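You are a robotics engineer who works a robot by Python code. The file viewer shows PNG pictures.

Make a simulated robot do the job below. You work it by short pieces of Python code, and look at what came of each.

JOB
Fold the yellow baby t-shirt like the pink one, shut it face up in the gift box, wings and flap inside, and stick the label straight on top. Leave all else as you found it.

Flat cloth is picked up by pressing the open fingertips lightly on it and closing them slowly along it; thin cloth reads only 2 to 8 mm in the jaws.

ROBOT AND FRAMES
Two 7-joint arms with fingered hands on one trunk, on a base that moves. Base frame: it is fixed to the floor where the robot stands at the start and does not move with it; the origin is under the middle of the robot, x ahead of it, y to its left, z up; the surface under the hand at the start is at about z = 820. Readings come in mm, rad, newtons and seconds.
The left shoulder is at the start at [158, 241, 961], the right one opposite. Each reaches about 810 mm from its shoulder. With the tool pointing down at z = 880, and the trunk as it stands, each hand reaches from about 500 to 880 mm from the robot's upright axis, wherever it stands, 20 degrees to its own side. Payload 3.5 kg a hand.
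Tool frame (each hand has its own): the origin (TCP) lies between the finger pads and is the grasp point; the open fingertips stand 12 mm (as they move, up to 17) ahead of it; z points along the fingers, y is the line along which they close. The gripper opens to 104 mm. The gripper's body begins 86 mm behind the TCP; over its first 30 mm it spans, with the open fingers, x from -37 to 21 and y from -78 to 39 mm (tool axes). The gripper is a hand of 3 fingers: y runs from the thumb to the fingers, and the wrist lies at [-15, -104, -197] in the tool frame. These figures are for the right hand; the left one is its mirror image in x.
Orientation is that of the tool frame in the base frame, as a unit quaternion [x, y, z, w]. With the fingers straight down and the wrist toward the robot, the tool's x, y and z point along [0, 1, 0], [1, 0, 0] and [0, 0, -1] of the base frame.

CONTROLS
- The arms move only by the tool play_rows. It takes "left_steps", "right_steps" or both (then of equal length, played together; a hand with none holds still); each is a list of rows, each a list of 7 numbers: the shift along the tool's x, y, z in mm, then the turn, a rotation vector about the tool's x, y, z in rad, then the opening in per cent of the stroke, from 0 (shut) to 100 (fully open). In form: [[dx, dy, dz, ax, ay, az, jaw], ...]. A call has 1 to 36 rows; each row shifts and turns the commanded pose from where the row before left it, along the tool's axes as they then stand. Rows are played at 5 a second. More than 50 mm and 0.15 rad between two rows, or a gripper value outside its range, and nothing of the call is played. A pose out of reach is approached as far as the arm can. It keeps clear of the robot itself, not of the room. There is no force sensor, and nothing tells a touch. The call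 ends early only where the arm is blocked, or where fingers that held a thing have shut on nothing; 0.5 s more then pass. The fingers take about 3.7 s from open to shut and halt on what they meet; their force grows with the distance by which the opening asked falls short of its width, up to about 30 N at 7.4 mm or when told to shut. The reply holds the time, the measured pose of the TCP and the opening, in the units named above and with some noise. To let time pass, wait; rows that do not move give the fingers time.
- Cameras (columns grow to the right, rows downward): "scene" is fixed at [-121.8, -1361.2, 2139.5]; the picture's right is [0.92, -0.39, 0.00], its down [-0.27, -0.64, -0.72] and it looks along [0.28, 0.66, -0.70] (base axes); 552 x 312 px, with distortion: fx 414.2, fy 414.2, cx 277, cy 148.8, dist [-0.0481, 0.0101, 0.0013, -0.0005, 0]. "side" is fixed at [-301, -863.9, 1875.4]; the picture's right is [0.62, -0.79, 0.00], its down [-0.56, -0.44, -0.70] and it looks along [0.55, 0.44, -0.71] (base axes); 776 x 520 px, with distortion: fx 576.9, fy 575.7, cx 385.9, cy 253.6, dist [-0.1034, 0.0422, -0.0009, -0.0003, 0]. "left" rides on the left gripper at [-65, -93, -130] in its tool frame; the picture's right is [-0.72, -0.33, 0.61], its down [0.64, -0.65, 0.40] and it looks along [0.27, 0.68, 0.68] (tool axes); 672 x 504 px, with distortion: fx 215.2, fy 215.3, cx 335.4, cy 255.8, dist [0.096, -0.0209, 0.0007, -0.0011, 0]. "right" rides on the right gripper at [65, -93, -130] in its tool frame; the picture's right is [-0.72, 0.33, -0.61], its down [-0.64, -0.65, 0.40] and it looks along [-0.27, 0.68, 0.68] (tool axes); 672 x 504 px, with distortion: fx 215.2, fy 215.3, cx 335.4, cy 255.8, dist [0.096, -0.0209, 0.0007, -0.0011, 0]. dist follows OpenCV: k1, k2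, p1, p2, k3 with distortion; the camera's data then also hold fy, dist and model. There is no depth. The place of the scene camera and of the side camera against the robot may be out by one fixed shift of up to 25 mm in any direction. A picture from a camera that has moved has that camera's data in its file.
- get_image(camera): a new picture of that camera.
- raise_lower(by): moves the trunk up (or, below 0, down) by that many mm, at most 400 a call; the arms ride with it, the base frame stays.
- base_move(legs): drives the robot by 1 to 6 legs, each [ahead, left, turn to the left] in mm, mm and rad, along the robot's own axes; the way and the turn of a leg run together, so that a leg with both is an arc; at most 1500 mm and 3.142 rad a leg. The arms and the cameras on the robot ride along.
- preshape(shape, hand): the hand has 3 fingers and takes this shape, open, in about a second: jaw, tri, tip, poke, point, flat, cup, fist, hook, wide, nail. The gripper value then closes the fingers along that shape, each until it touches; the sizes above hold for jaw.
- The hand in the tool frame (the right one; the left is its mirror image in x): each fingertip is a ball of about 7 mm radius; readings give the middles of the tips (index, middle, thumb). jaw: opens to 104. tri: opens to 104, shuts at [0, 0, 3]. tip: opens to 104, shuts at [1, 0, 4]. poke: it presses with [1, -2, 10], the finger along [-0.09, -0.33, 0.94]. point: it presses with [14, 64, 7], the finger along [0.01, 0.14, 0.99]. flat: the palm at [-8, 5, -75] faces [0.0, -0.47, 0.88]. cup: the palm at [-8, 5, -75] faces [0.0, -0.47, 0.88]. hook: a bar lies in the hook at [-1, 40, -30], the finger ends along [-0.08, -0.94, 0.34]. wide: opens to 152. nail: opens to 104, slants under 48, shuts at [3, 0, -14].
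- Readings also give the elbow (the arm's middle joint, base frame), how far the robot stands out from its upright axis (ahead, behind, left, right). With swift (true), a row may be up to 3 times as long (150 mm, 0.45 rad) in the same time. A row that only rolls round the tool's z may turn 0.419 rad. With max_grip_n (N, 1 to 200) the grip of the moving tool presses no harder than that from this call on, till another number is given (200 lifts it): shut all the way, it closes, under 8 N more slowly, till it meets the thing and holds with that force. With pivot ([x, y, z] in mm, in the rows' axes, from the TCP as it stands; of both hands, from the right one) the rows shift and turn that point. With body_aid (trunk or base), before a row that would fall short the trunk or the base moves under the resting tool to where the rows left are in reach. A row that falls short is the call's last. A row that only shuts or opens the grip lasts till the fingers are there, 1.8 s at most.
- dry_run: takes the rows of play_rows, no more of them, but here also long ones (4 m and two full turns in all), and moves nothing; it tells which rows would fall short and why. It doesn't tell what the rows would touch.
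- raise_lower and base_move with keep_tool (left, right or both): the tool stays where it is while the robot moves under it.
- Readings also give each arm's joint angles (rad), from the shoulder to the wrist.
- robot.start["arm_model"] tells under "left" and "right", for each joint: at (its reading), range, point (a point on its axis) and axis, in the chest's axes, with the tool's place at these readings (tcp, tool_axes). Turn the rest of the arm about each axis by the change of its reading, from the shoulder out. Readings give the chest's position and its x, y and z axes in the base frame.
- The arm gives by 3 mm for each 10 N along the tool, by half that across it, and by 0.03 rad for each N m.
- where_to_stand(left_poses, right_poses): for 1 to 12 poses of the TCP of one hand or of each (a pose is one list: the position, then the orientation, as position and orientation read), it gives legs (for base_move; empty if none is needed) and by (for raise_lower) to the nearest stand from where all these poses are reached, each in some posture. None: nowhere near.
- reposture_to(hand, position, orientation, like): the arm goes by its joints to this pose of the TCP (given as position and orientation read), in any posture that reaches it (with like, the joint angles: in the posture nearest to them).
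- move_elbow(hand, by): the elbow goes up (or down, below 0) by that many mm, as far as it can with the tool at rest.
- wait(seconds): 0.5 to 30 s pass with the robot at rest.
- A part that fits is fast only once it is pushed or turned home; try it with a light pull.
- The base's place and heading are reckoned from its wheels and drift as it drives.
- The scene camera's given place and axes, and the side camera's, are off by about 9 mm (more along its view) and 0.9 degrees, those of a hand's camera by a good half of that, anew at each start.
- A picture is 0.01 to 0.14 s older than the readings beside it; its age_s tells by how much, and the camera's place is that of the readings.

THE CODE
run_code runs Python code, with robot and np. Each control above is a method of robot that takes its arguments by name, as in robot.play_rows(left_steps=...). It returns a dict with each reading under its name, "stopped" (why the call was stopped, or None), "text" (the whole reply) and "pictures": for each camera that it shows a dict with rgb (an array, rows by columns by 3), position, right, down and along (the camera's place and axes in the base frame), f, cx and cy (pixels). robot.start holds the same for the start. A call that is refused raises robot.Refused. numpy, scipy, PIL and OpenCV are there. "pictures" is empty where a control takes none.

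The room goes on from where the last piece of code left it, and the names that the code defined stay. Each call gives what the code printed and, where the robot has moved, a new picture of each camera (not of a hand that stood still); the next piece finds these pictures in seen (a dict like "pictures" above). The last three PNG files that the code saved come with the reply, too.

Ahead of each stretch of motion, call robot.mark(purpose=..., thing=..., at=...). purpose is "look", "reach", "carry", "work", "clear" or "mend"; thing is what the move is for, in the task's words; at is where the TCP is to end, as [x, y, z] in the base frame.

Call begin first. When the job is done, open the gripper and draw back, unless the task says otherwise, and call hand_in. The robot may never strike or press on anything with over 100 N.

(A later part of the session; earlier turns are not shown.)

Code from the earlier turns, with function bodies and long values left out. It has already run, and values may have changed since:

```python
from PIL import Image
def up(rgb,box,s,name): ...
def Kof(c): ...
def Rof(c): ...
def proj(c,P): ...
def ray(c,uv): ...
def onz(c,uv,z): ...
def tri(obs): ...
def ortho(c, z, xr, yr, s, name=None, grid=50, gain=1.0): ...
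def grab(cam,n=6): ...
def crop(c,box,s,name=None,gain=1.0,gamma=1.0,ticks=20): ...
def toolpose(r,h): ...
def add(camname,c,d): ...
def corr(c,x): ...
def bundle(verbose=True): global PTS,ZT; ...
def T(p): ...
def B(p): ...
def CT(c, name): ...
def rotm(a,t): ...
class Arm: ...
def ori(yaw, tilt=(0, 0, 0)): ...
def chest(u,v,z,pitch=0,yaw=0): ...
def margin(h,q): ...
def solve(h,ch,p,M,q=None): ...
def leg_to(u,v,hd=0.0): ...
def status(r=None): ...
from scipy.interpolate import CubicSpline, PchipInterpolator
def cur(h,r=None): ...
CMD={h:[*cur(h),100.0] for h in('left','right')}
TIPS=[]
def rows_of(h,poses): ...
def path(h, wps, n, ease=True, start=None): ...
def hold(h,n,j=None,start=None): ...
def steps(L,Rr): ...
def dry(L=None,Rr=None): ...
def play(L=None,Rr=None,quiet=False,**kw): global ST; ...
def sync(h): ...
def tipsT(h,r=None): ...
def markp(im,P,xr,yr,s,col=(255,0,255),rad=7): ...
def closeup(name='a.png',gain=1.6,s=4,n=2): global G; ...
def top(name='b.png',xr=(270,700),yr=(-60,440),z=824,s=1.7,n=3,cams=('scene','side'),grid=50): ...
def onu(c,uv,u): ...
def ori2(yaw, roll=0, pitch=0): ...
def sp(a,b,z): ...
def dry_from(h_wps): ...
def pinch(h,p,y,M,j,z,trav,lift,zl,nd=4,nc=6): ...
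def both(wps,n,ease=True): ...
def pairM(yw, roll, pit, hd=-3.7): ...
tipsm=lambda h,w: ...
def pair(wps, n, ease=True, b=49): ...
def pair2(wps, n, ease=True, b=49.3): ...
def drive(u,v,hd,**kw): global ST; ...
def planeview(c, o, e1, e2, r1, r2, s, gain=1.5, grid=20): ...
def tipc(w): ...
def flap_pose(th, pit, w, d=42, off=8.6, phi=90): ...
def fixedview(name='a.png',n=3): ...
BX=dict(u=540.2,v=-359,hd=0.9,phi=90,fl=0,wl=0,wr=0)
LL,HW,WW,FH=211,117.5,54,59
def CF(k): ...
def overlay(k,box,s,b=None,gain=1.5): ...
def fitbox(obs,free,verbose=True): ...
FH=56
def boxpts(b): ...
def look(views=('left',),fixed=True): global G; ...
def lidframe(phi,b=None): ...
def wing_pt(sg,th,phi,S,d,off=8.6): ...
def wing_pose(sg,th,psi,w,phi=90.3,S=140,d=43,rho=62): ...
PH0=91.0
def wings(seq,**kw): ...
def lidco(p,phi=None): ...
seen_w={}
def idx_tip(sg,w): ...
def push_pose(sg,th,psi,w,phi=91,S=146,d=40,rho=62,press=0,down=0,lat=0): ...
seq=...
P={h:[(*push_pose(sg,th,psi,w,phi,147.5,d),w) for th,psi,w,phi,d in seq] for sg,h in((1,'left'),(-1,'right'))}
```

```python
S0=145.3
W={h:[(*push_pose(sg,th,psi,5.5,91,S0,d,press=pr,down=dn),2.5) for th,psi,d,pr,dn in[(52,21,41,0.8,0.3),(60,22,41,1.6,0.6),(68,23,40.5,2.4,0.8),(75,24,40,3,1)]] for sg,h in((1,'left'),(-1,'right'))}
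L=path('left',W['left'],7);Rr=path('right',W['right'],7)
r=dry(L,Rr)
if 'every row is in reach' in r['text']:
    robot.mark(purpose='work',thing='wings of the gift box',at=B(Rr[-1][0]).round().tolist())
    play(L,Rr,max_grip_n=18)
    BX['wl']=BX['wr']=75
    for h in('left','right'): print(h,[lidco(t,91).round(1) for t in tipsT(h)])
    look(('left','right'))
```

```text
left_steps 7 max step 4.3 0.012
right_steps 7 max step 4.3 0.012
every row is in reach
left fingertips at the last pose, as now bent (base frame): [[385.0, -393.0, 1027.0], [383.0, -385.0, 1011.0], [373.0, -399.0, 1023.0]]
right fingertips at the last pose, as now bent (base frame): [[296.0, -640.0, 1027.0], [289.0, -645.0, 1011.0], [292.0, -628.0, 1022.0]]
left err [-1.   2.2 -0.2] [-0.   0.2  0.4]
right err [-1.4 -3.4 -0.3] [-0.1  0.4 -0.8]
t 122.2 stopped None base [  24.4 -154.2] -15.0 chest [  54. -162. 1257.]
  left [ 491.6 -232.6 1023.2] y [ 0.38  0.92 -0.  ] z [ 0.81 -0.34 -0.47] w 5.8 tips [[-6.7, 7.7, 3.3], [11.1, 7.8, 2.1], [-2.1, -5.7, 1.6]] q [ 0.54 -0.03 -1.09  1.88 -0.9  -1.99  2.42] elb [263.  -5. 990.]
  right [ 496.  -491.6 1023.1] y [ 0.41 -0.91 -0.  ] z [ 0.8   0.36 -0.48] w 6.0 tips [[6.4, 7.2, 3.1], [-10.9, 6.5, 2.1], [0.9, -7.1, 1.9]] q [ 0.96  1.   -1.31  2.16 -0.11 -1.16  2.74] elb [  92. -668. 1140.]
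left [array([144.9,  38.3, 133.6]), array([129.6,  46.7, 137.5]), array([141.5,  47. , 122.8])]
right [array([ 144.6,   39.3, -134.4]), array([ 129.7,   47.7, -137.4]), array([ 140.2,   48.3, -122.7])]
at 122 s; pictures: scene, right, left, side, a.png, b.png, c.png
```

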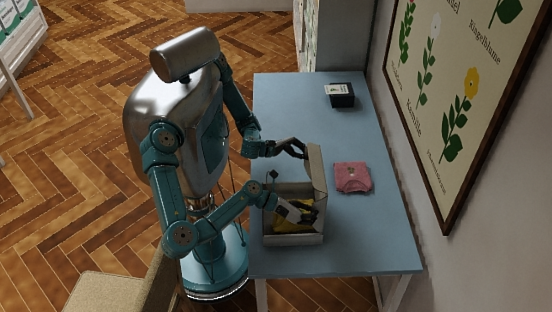

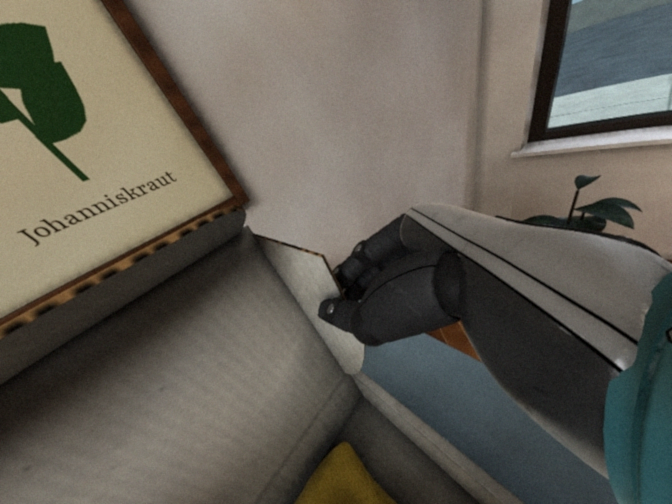

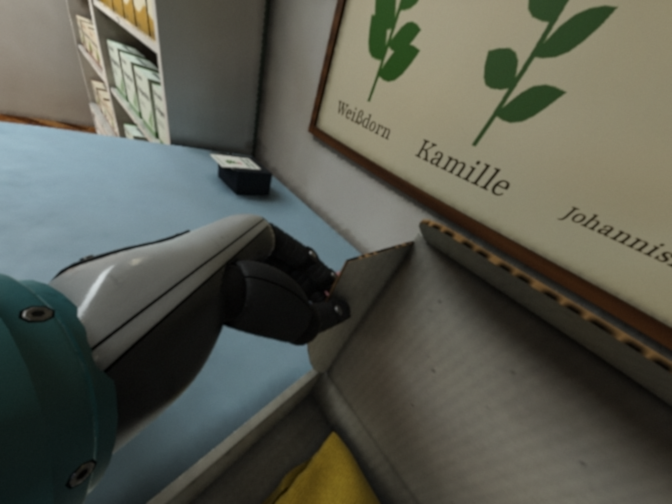

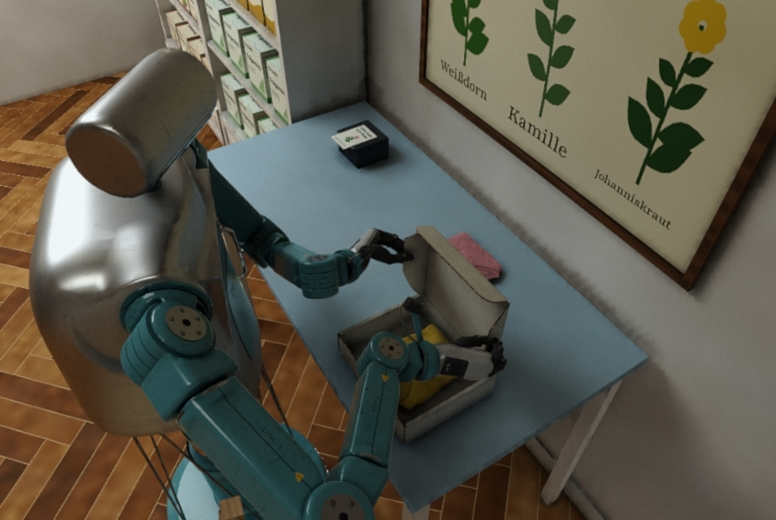

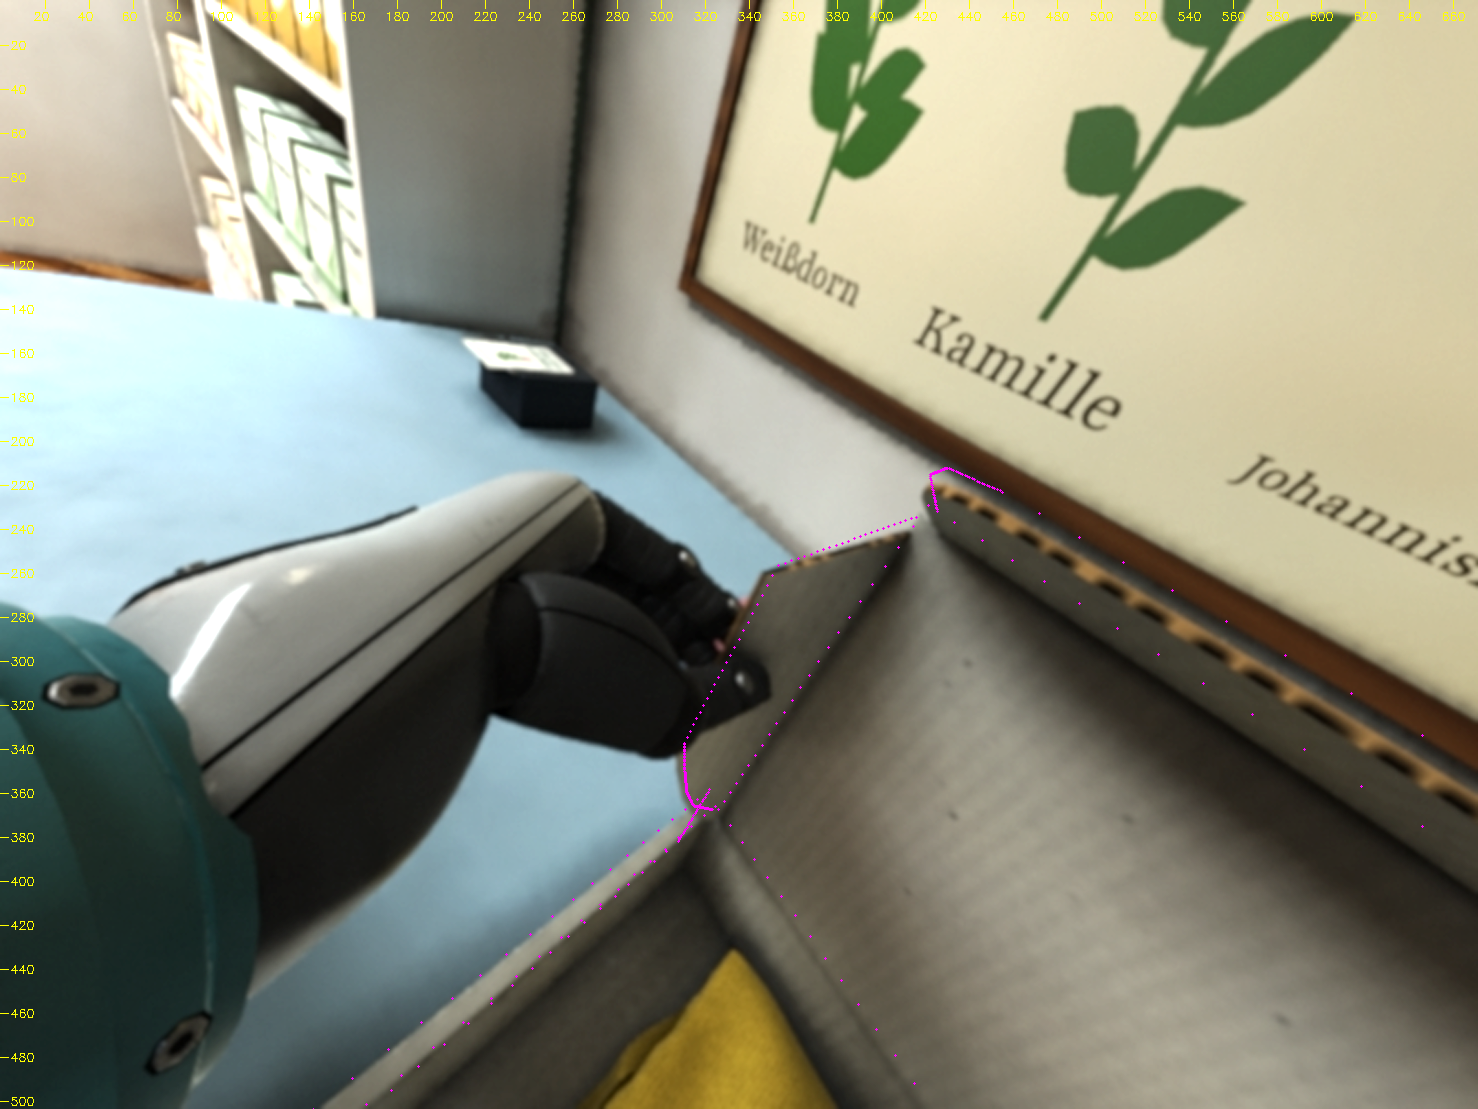

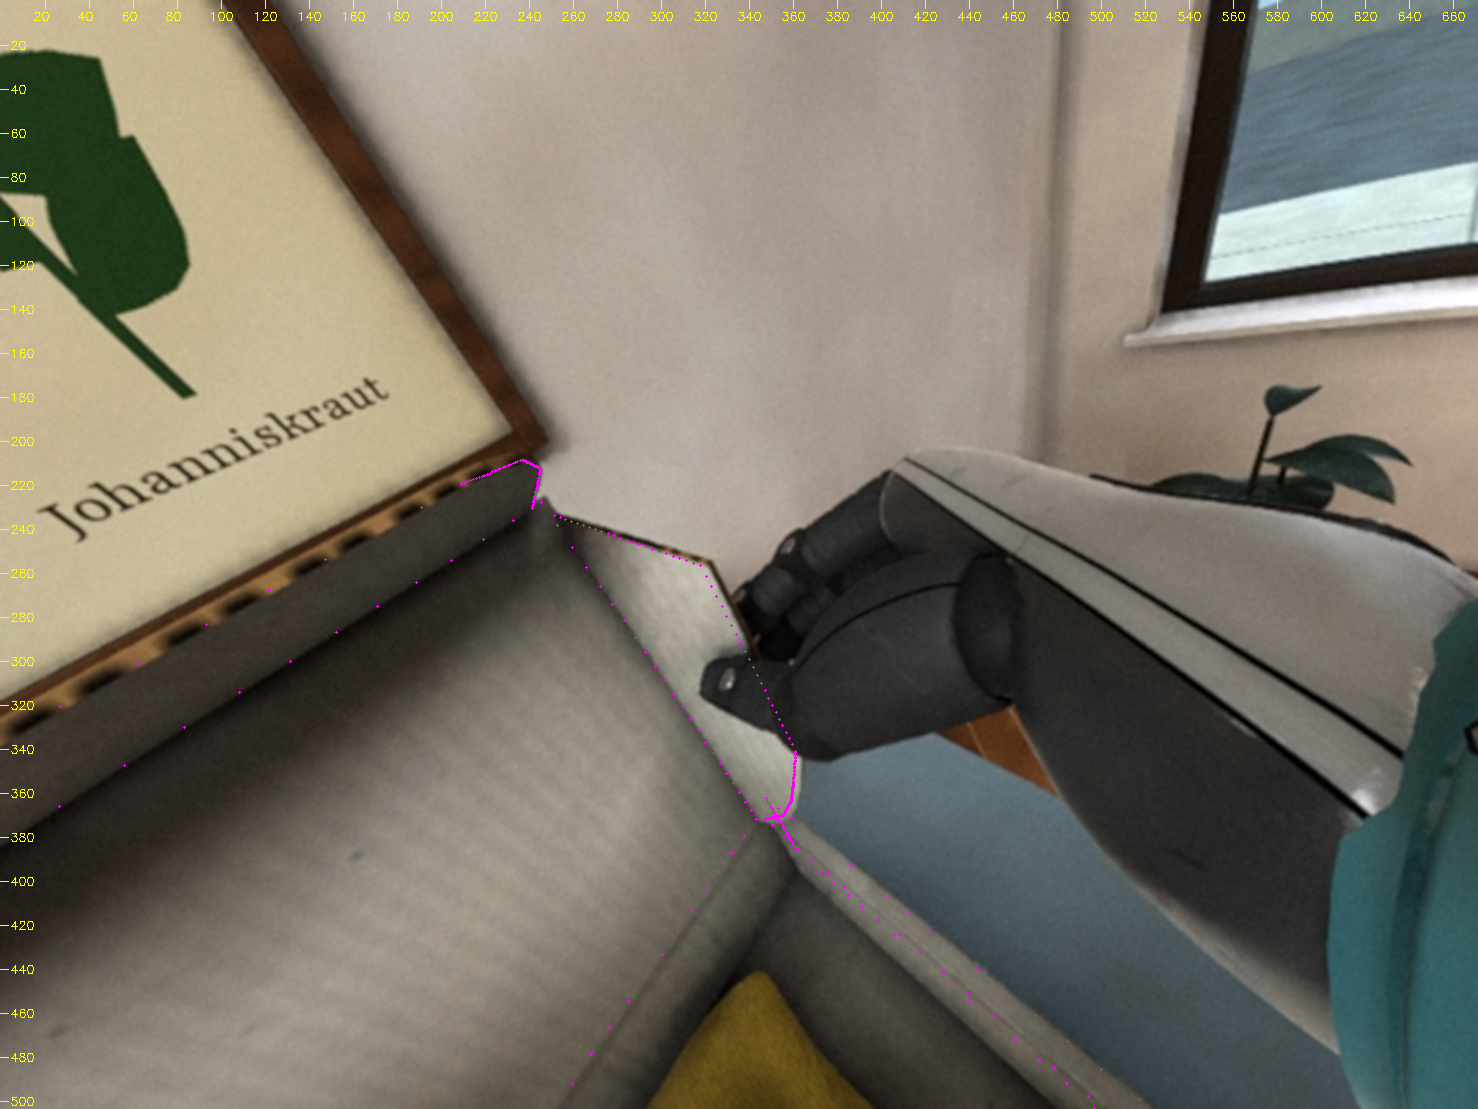

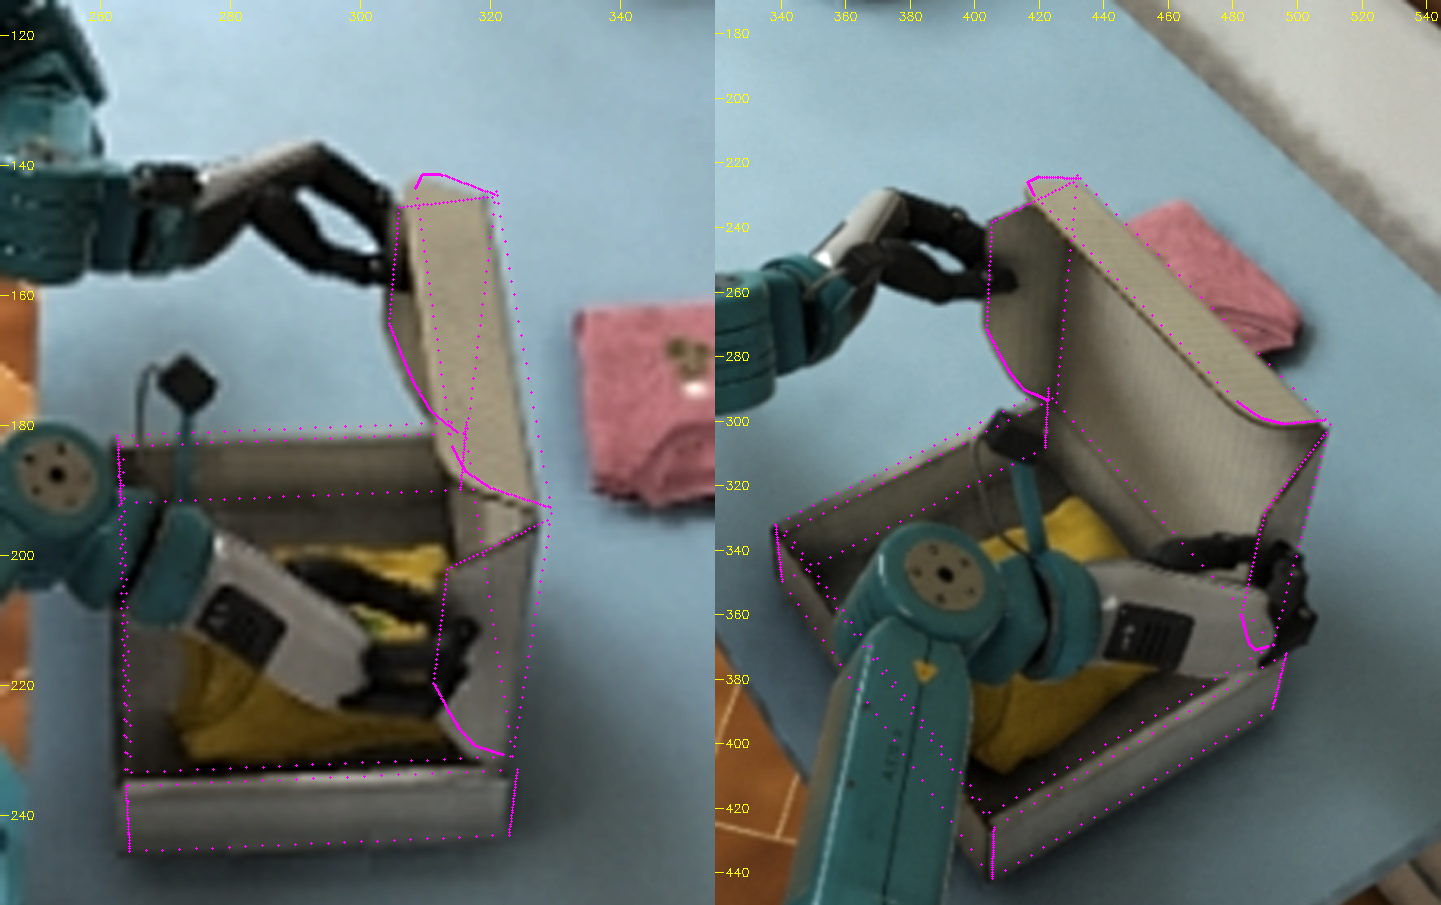

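```python
n=18
k=np.arange(1,n+1)
jaw=np.minimum(2.5+4.2*np.maximum(k-1,0),36.1)      # commanded one row late: the fingers lead
jaw[0]=2.5
wd=np.maximum(np.minimum(2.5+4.2*k-4.2*0.3,36.1)*1.04,5.5)
wd=np.maximum(np.minimum(2.5+4.2*np.maximum(k-0.3,0),36.1)*1.04,5.5)
psi=PchipInterpolator([0,4,8,15,18],[24,31,46,82,90])(k)
th=PchipInterpolator([0,4,9,18],[75,82,89,93])(k)
d=40-6.7*np.radians((th-75)+(psi-24)-15*(wd-5.5)/32)
pr=np.interp(k,[0,8,18],[3,4,4.5])
L,Rr=[[(*push_pose(sg,th[i],psi[i],wd[i],91,S0,d[i],press=pr[i],down=1),jaw[i]) for i in range(n)] for sg in(1,-1)]
print(np.c_[jaw,wd,psi,th,d].round(1))
r=dry(L,Rr)
```

```text
[[ 2.5  5.7 25.1 76.9 39.7]
 [ 6.7 10.  26.7 78.7 39.5]
 [10.9 14.4 28.7 80.4 39.3]
 [15.1 18.8 31.  82.  39.1]
 [19.3 23.1 33.9 83.6 38.8]
 [23.5 27.5 37.6 85.2 38.4]
 [27.7 31.9 41.7 86.8 38. ]
 [31.9 36.2 46.  88.1 37.6]
 [36.1 37.5 50.7 89.  37. ]
 [36.1 37.5 56.1 89.7 36.3]
 [36.1 37.5 61.9 90.4 35.5]
 [36.1 37.5 67.7 91.  34.8]
 [36.1 37.5 73.2 91.5 34.1]
 [36.1 37.5 78.1 92.  33.4]
 [36.1 37.5 82.  92.4 32.9]
 [36.1 37.5 85.1 92.7 32.5]
 [36.1 37.5 87.8 92.9 32.2]
 [36.1 37.5 90.  93.  31.9]]
left_steps 18 max step 3.4 0.101
right_steps 18 max step 3.4 0.101
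every row is in reach
left fingertips at the last pose, as now bent (base frame): [[370.0, -399.0, 1027.0], [373.0, -391.0, 1013.0], [359.0, -392.0, 1024.0]]
right fingertips at the last pose, as now bent (base frame): [[288.0, -626.0, 1027.0], [285.0, -635.0, 1012.0], [274.0, -625.0, 1023.0]]
at 122 s; pictures: scene, side
```

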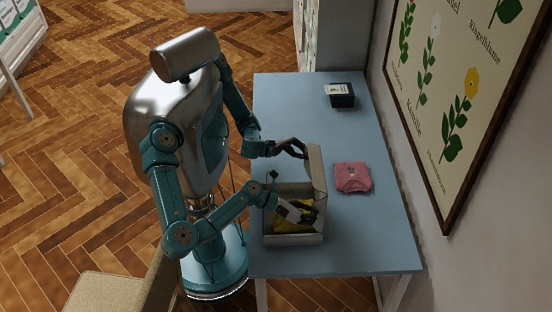

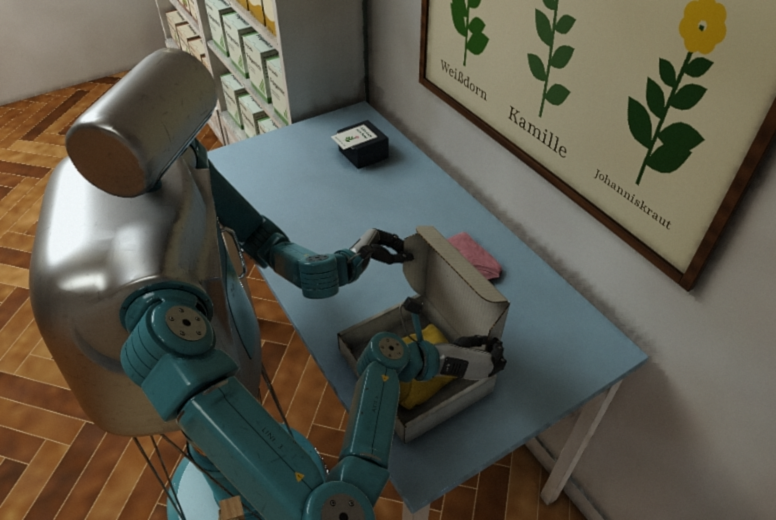

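```python
LB,RB=L,Rr
robot.mark(purpose='work',thing='wings of the gift box',at=B(RB[-1][0]).round().tolist())
play(LB[:10],RB[:10],max_grip_n=200)
BX['wl']=BX['wr']=90
for h in('left','right'): print(h,[lidco(t,91).round(1) for t in tipsT(h)])
look(('left','right'))
```

```text
left err [-0.4  2.5  0.4] [-0.2  0.   0.4]
right err [-0.5 -2.9  0. ] [-0.4  0.3 -0.9]
t 124.8 stopped None base [  24.4 -154.2] -15.0 chest [  54. -162. 1257.]
  left [ 477.4 -246.4 1023.8] y [ 0.82  0.58 -0.  ] z [ 0.51 -0.72 -0.47] w 41.3 tips [[-6.5, 30.3, 4.3], [10.5, 25.9, 3.5], [0.2, -26.6, 3.7]] q [ 0.46  0.29 -1.03  2.22 -0.56 -1.54  2.25] elb [267.  93. 984.]
  right [ 481.6 -477.7 1023.4] y [ 0.83 -0.55 -0.  ] z [ 0.49  0.73 -0.48] w 40.8 tips [[5.6, 30.1, 4.0], [-10.9, 26.1, 3.5], [-0.5, -26.8, 3.8]] q [ 1.1   1.2  -1.43  2.    0.13 -0.31  2.45] elb [  56. -691. 1186.]
left [array([144.9,  32.5, 126.8]), array([130.1,  40.8, 131.5]), array([138.6,  81.5,  97.8])]
right [array([ 143.8,   33.4, -128. ]), array([ 129.4,   41.2, -132.5]), array([137.8,  81.8, -98. ])]
at 126 s; pictures: scene, right, left, side, a.png, b.png, c.png
```

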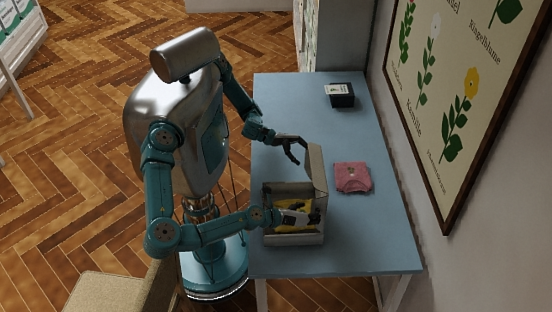

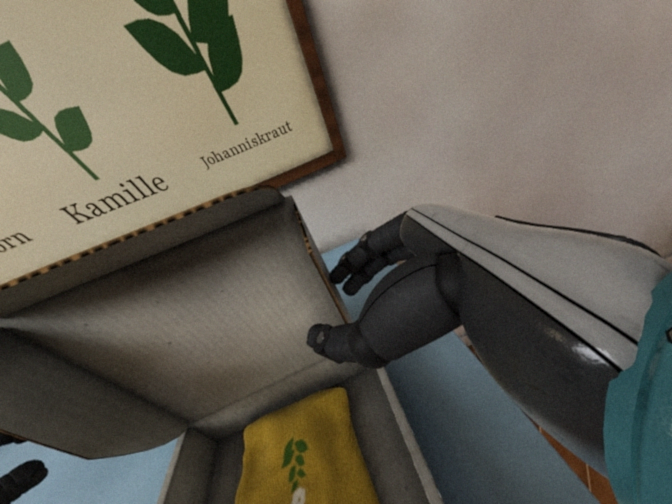

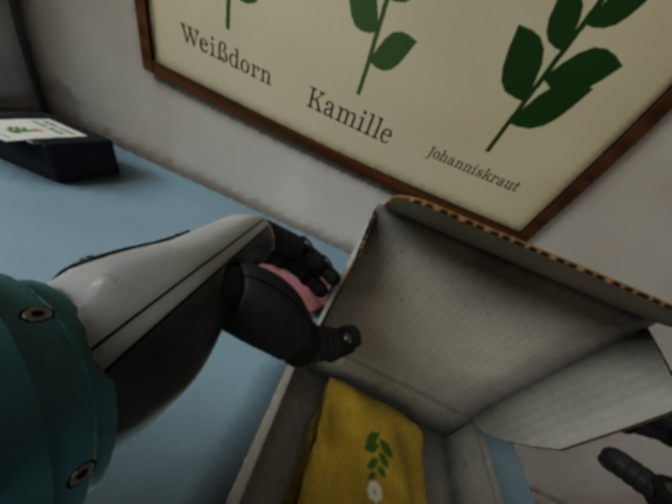

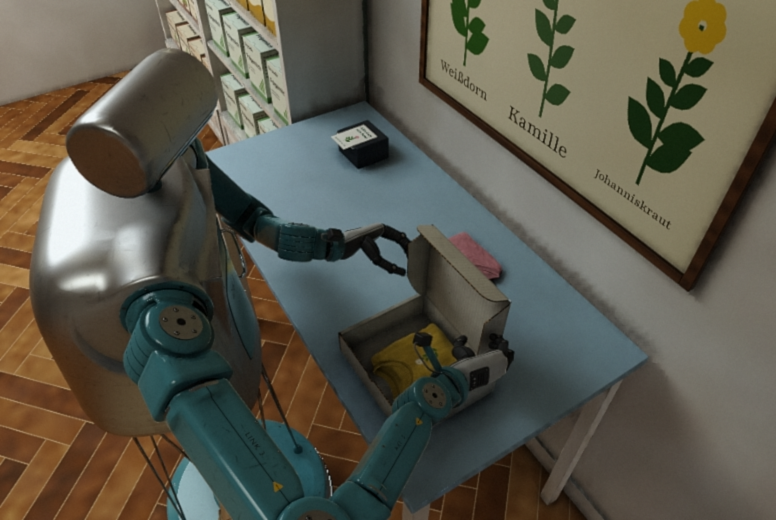

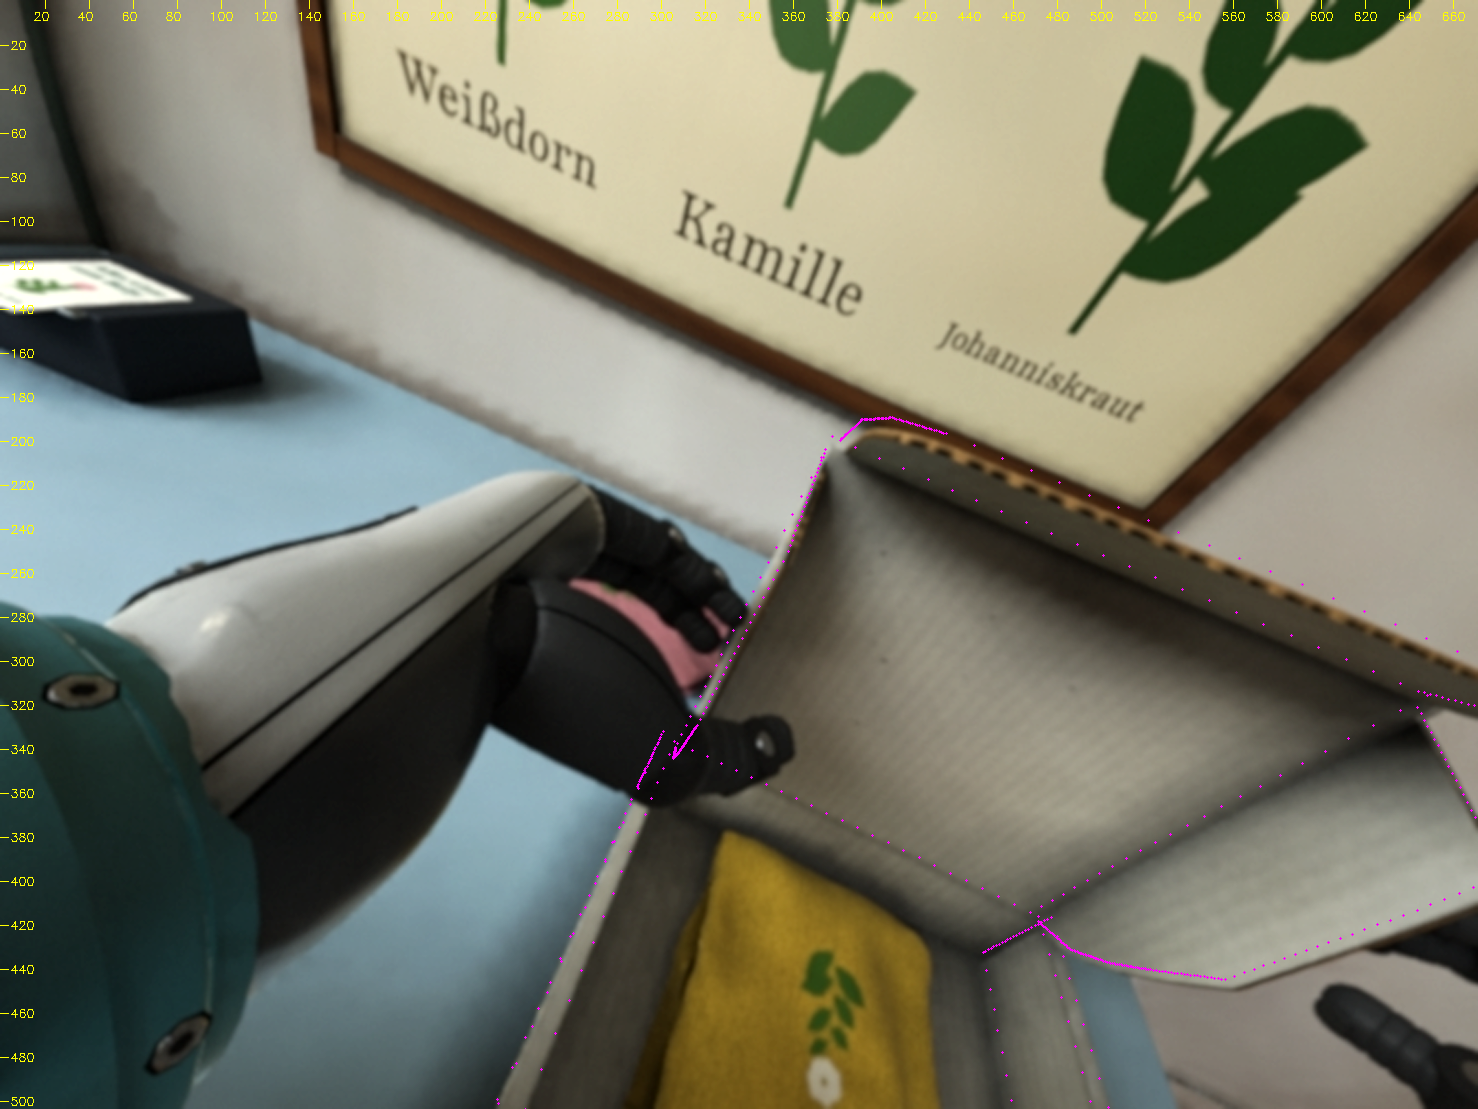

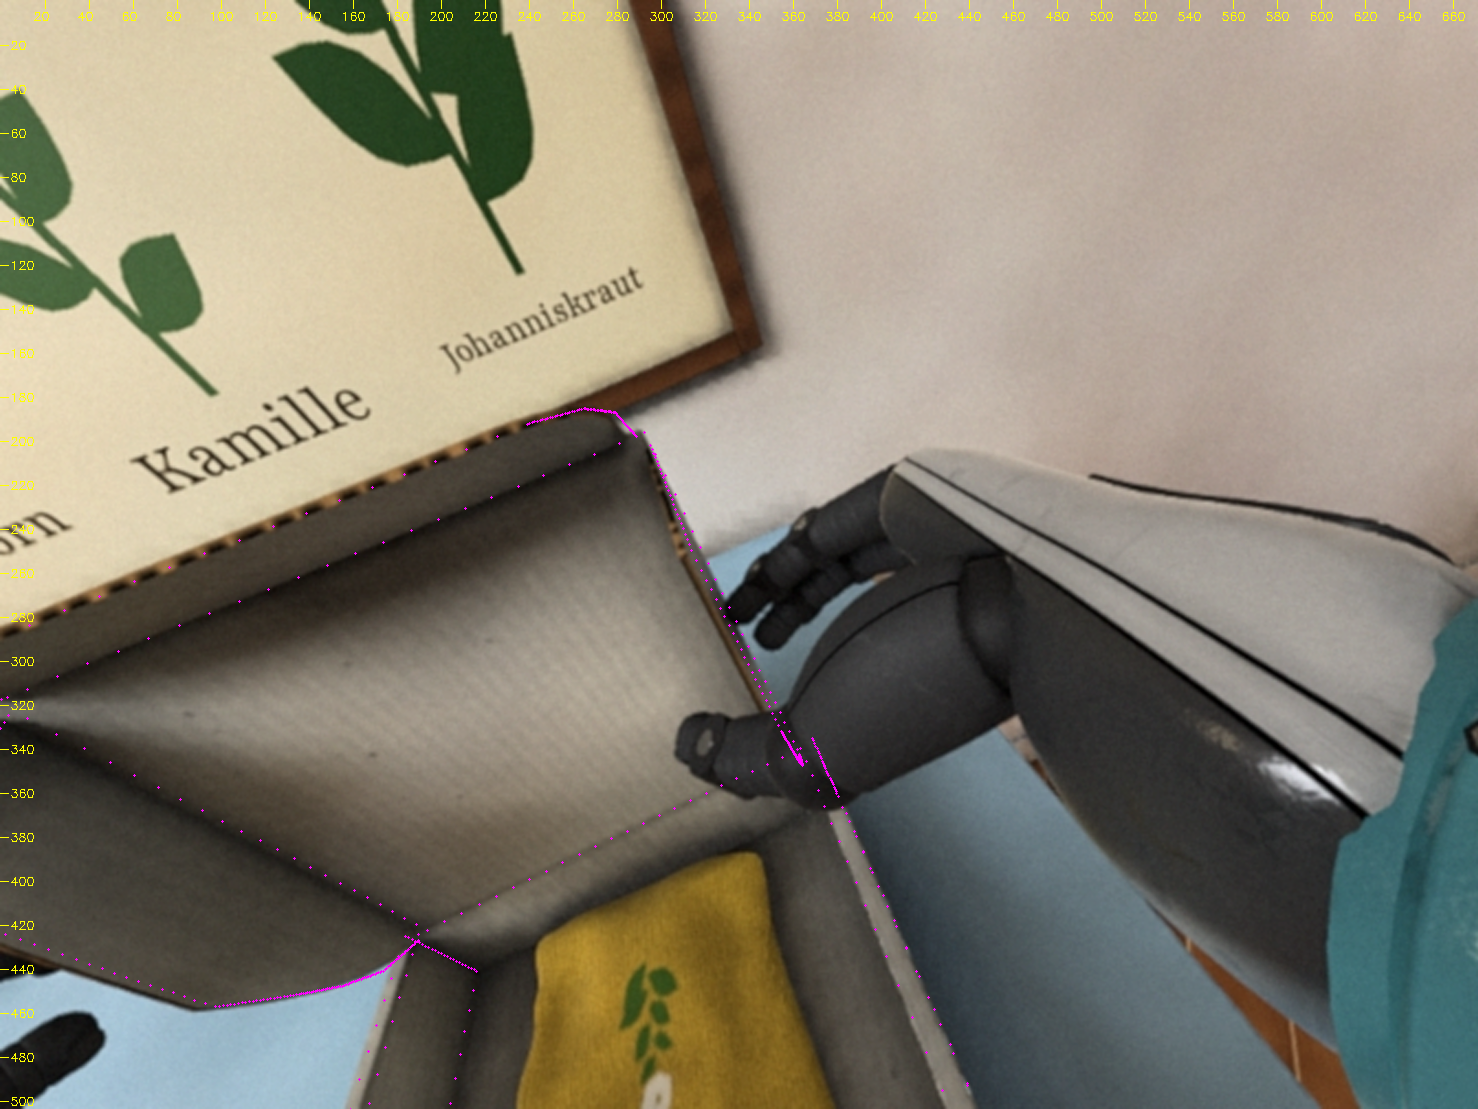

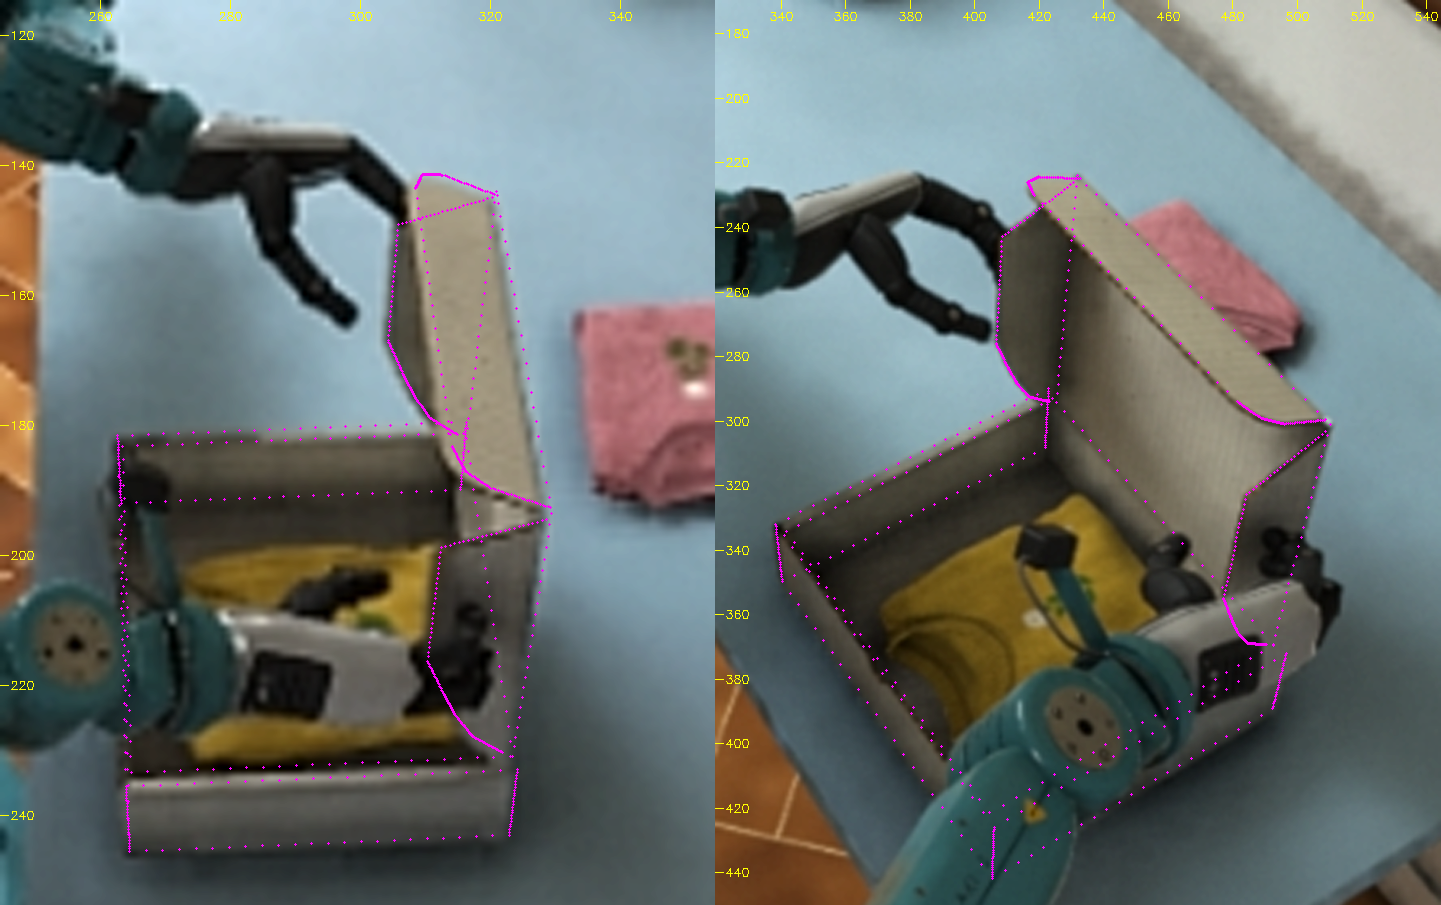

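```python
a=overlay('left',(290,180,410,370),6,gain=1.6); b=overlay('right',(270,180,390,370),6,gain=1.3)
Image.fromarray(np.hstack([a,b])).save('a.png')
for k in('left','right'): print(k,lidco(CF(k)['position'],91).round(1) if isinstance(CF(k),dict) else CF(k))
```

```text
left [261.1 188.6 132.1]
right [ 258.1  183.6 -127.3]
at 126 s; pictures: a.png
```

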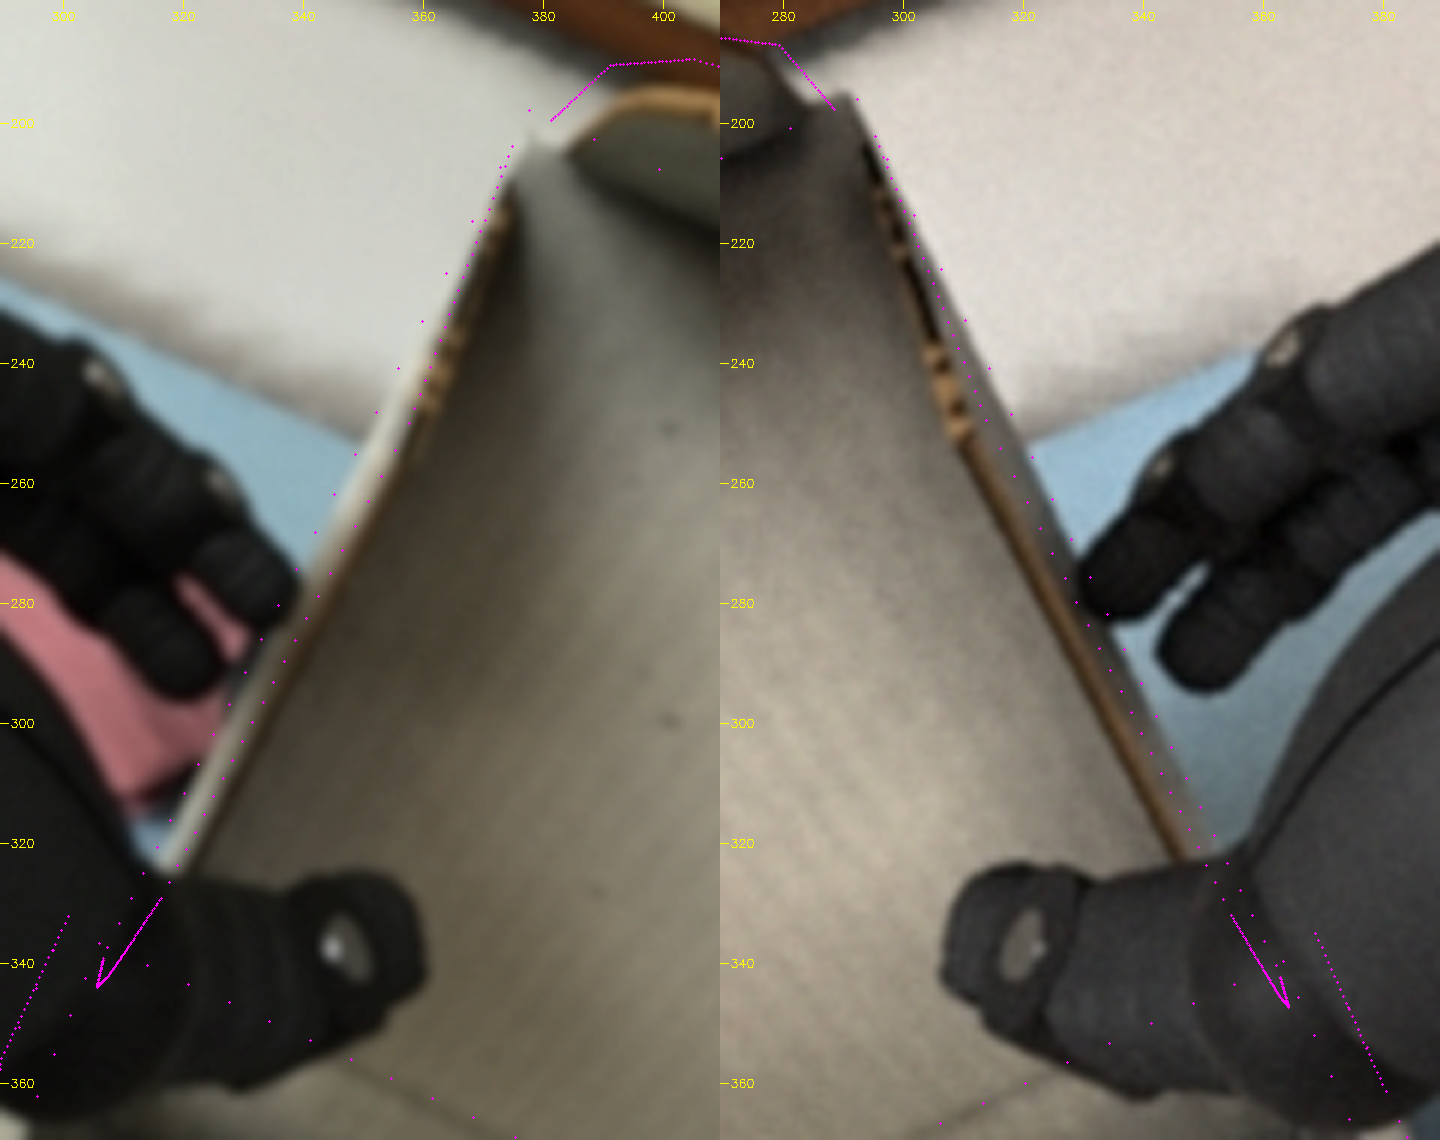

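```python
def sq_pose(sg,phi,psi,S,d,lat,w=37.5,rho=62,shift=0):
    H,s,n,y,Rb=lidframe(phi); M=Rb@ori2(sg*(90-psi),-sg*rho)
    return H+S*s+d*n+(sg*lat+shift)*y-M@idx_tip(sg,w),M
n=14;k=np.arange(1,n+1)
psi=PchipInterpolator([0,2,8,11,14],[56.1,63,85,90,90])(k)
phi=PchipInterpolator([0,3,8,12,14],[91,89,77,65.5,62])(k)
d=np.interp(psi,[56.1,90],[36.3,27.8]); 
L,Rr=[[(*sq_pose(sg,phi[i],psi[i],S0-1.2,d[i],122.1),36.1) for i in range(n)] for sg in(1,-1)]
r=dry(L,Rr)
if 'every row is in reach' in r['text']:
    robot.mark(purpose='work',thing='lid and wings of the gift box',at=B(Rr[-1][0]).round().tolist())
    play(L,Rr)
    BX['wl']=BX['wr']=92; BX['phi']=62
    for h in('left','right'): print(h,[lidco(t).round(1) for t in tipsT(h)])
    look(('left','right'))
```

```text
left_steps 14 max step 7.4 0.072
right_steps 14 max step 7.4 0.072
every row is in reach
left fingertips at the last pose, as now bent (base frame): [[329.0, -383.0, 996.0], [331.0, -376.0, 981.0], [280.0, -362.0, 992.0]]
right fingertips at the last pose, as now bent (base frame): [[245.0, -612.0, 996.0], [244.0, -620.0, 981.0], [195.0, -598.0, 991.0]]
left err [-0.7 -0.1 -0.2] [-0.2 -0.  -0.1]
right err [-0.2 -0.2 -0.3] [-0.  -0.2  0. ]
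t 128.8 stopped None base [  24.4 -154.2] -15.0 chest [  54. -162. 1257.]
  left [ 417.4 -234.8  992.5] y [1.   0.02 0.  ] z [ 0.02 -0.88 -0.47] w 38.4 tips [[-6.7, 26.2, 4.4], [10.5, 25.9, 3.5], [0.2, -26.6, 3.7]] q [ 0.43  0.74 -1.03  2.34 -0.15 -0.87  2.15] elb [ 273.  220. 1034.]
  right [ 422.8 -491.4  992.4] y [1.   0.02 0.  ] z [-0.02  0.88 -0.47] w 38.4 tips [[5.6, 25.8, 4.0], [-10.9, 26.1, 3.5], [-0.5, -26.8, 3.8]] q [ 1.6   1.12 -2.12  1.56  0.15  0.64  2.32] elb [  91. -691. 1231.]
left [array([144.4,  27.9, 121.2]), array([131.5,  35.1, 130. ]), array([164.1,  77.3, 125.1])]
right [array([ 143.6,   28.2, -122.3]), array([ 130.8,   34.6, -130.5]), array([ 163.5,   77.2, -125.4])]
at 129 s; pictures: scene, right, left, side, a.png, b.png, c.png
```

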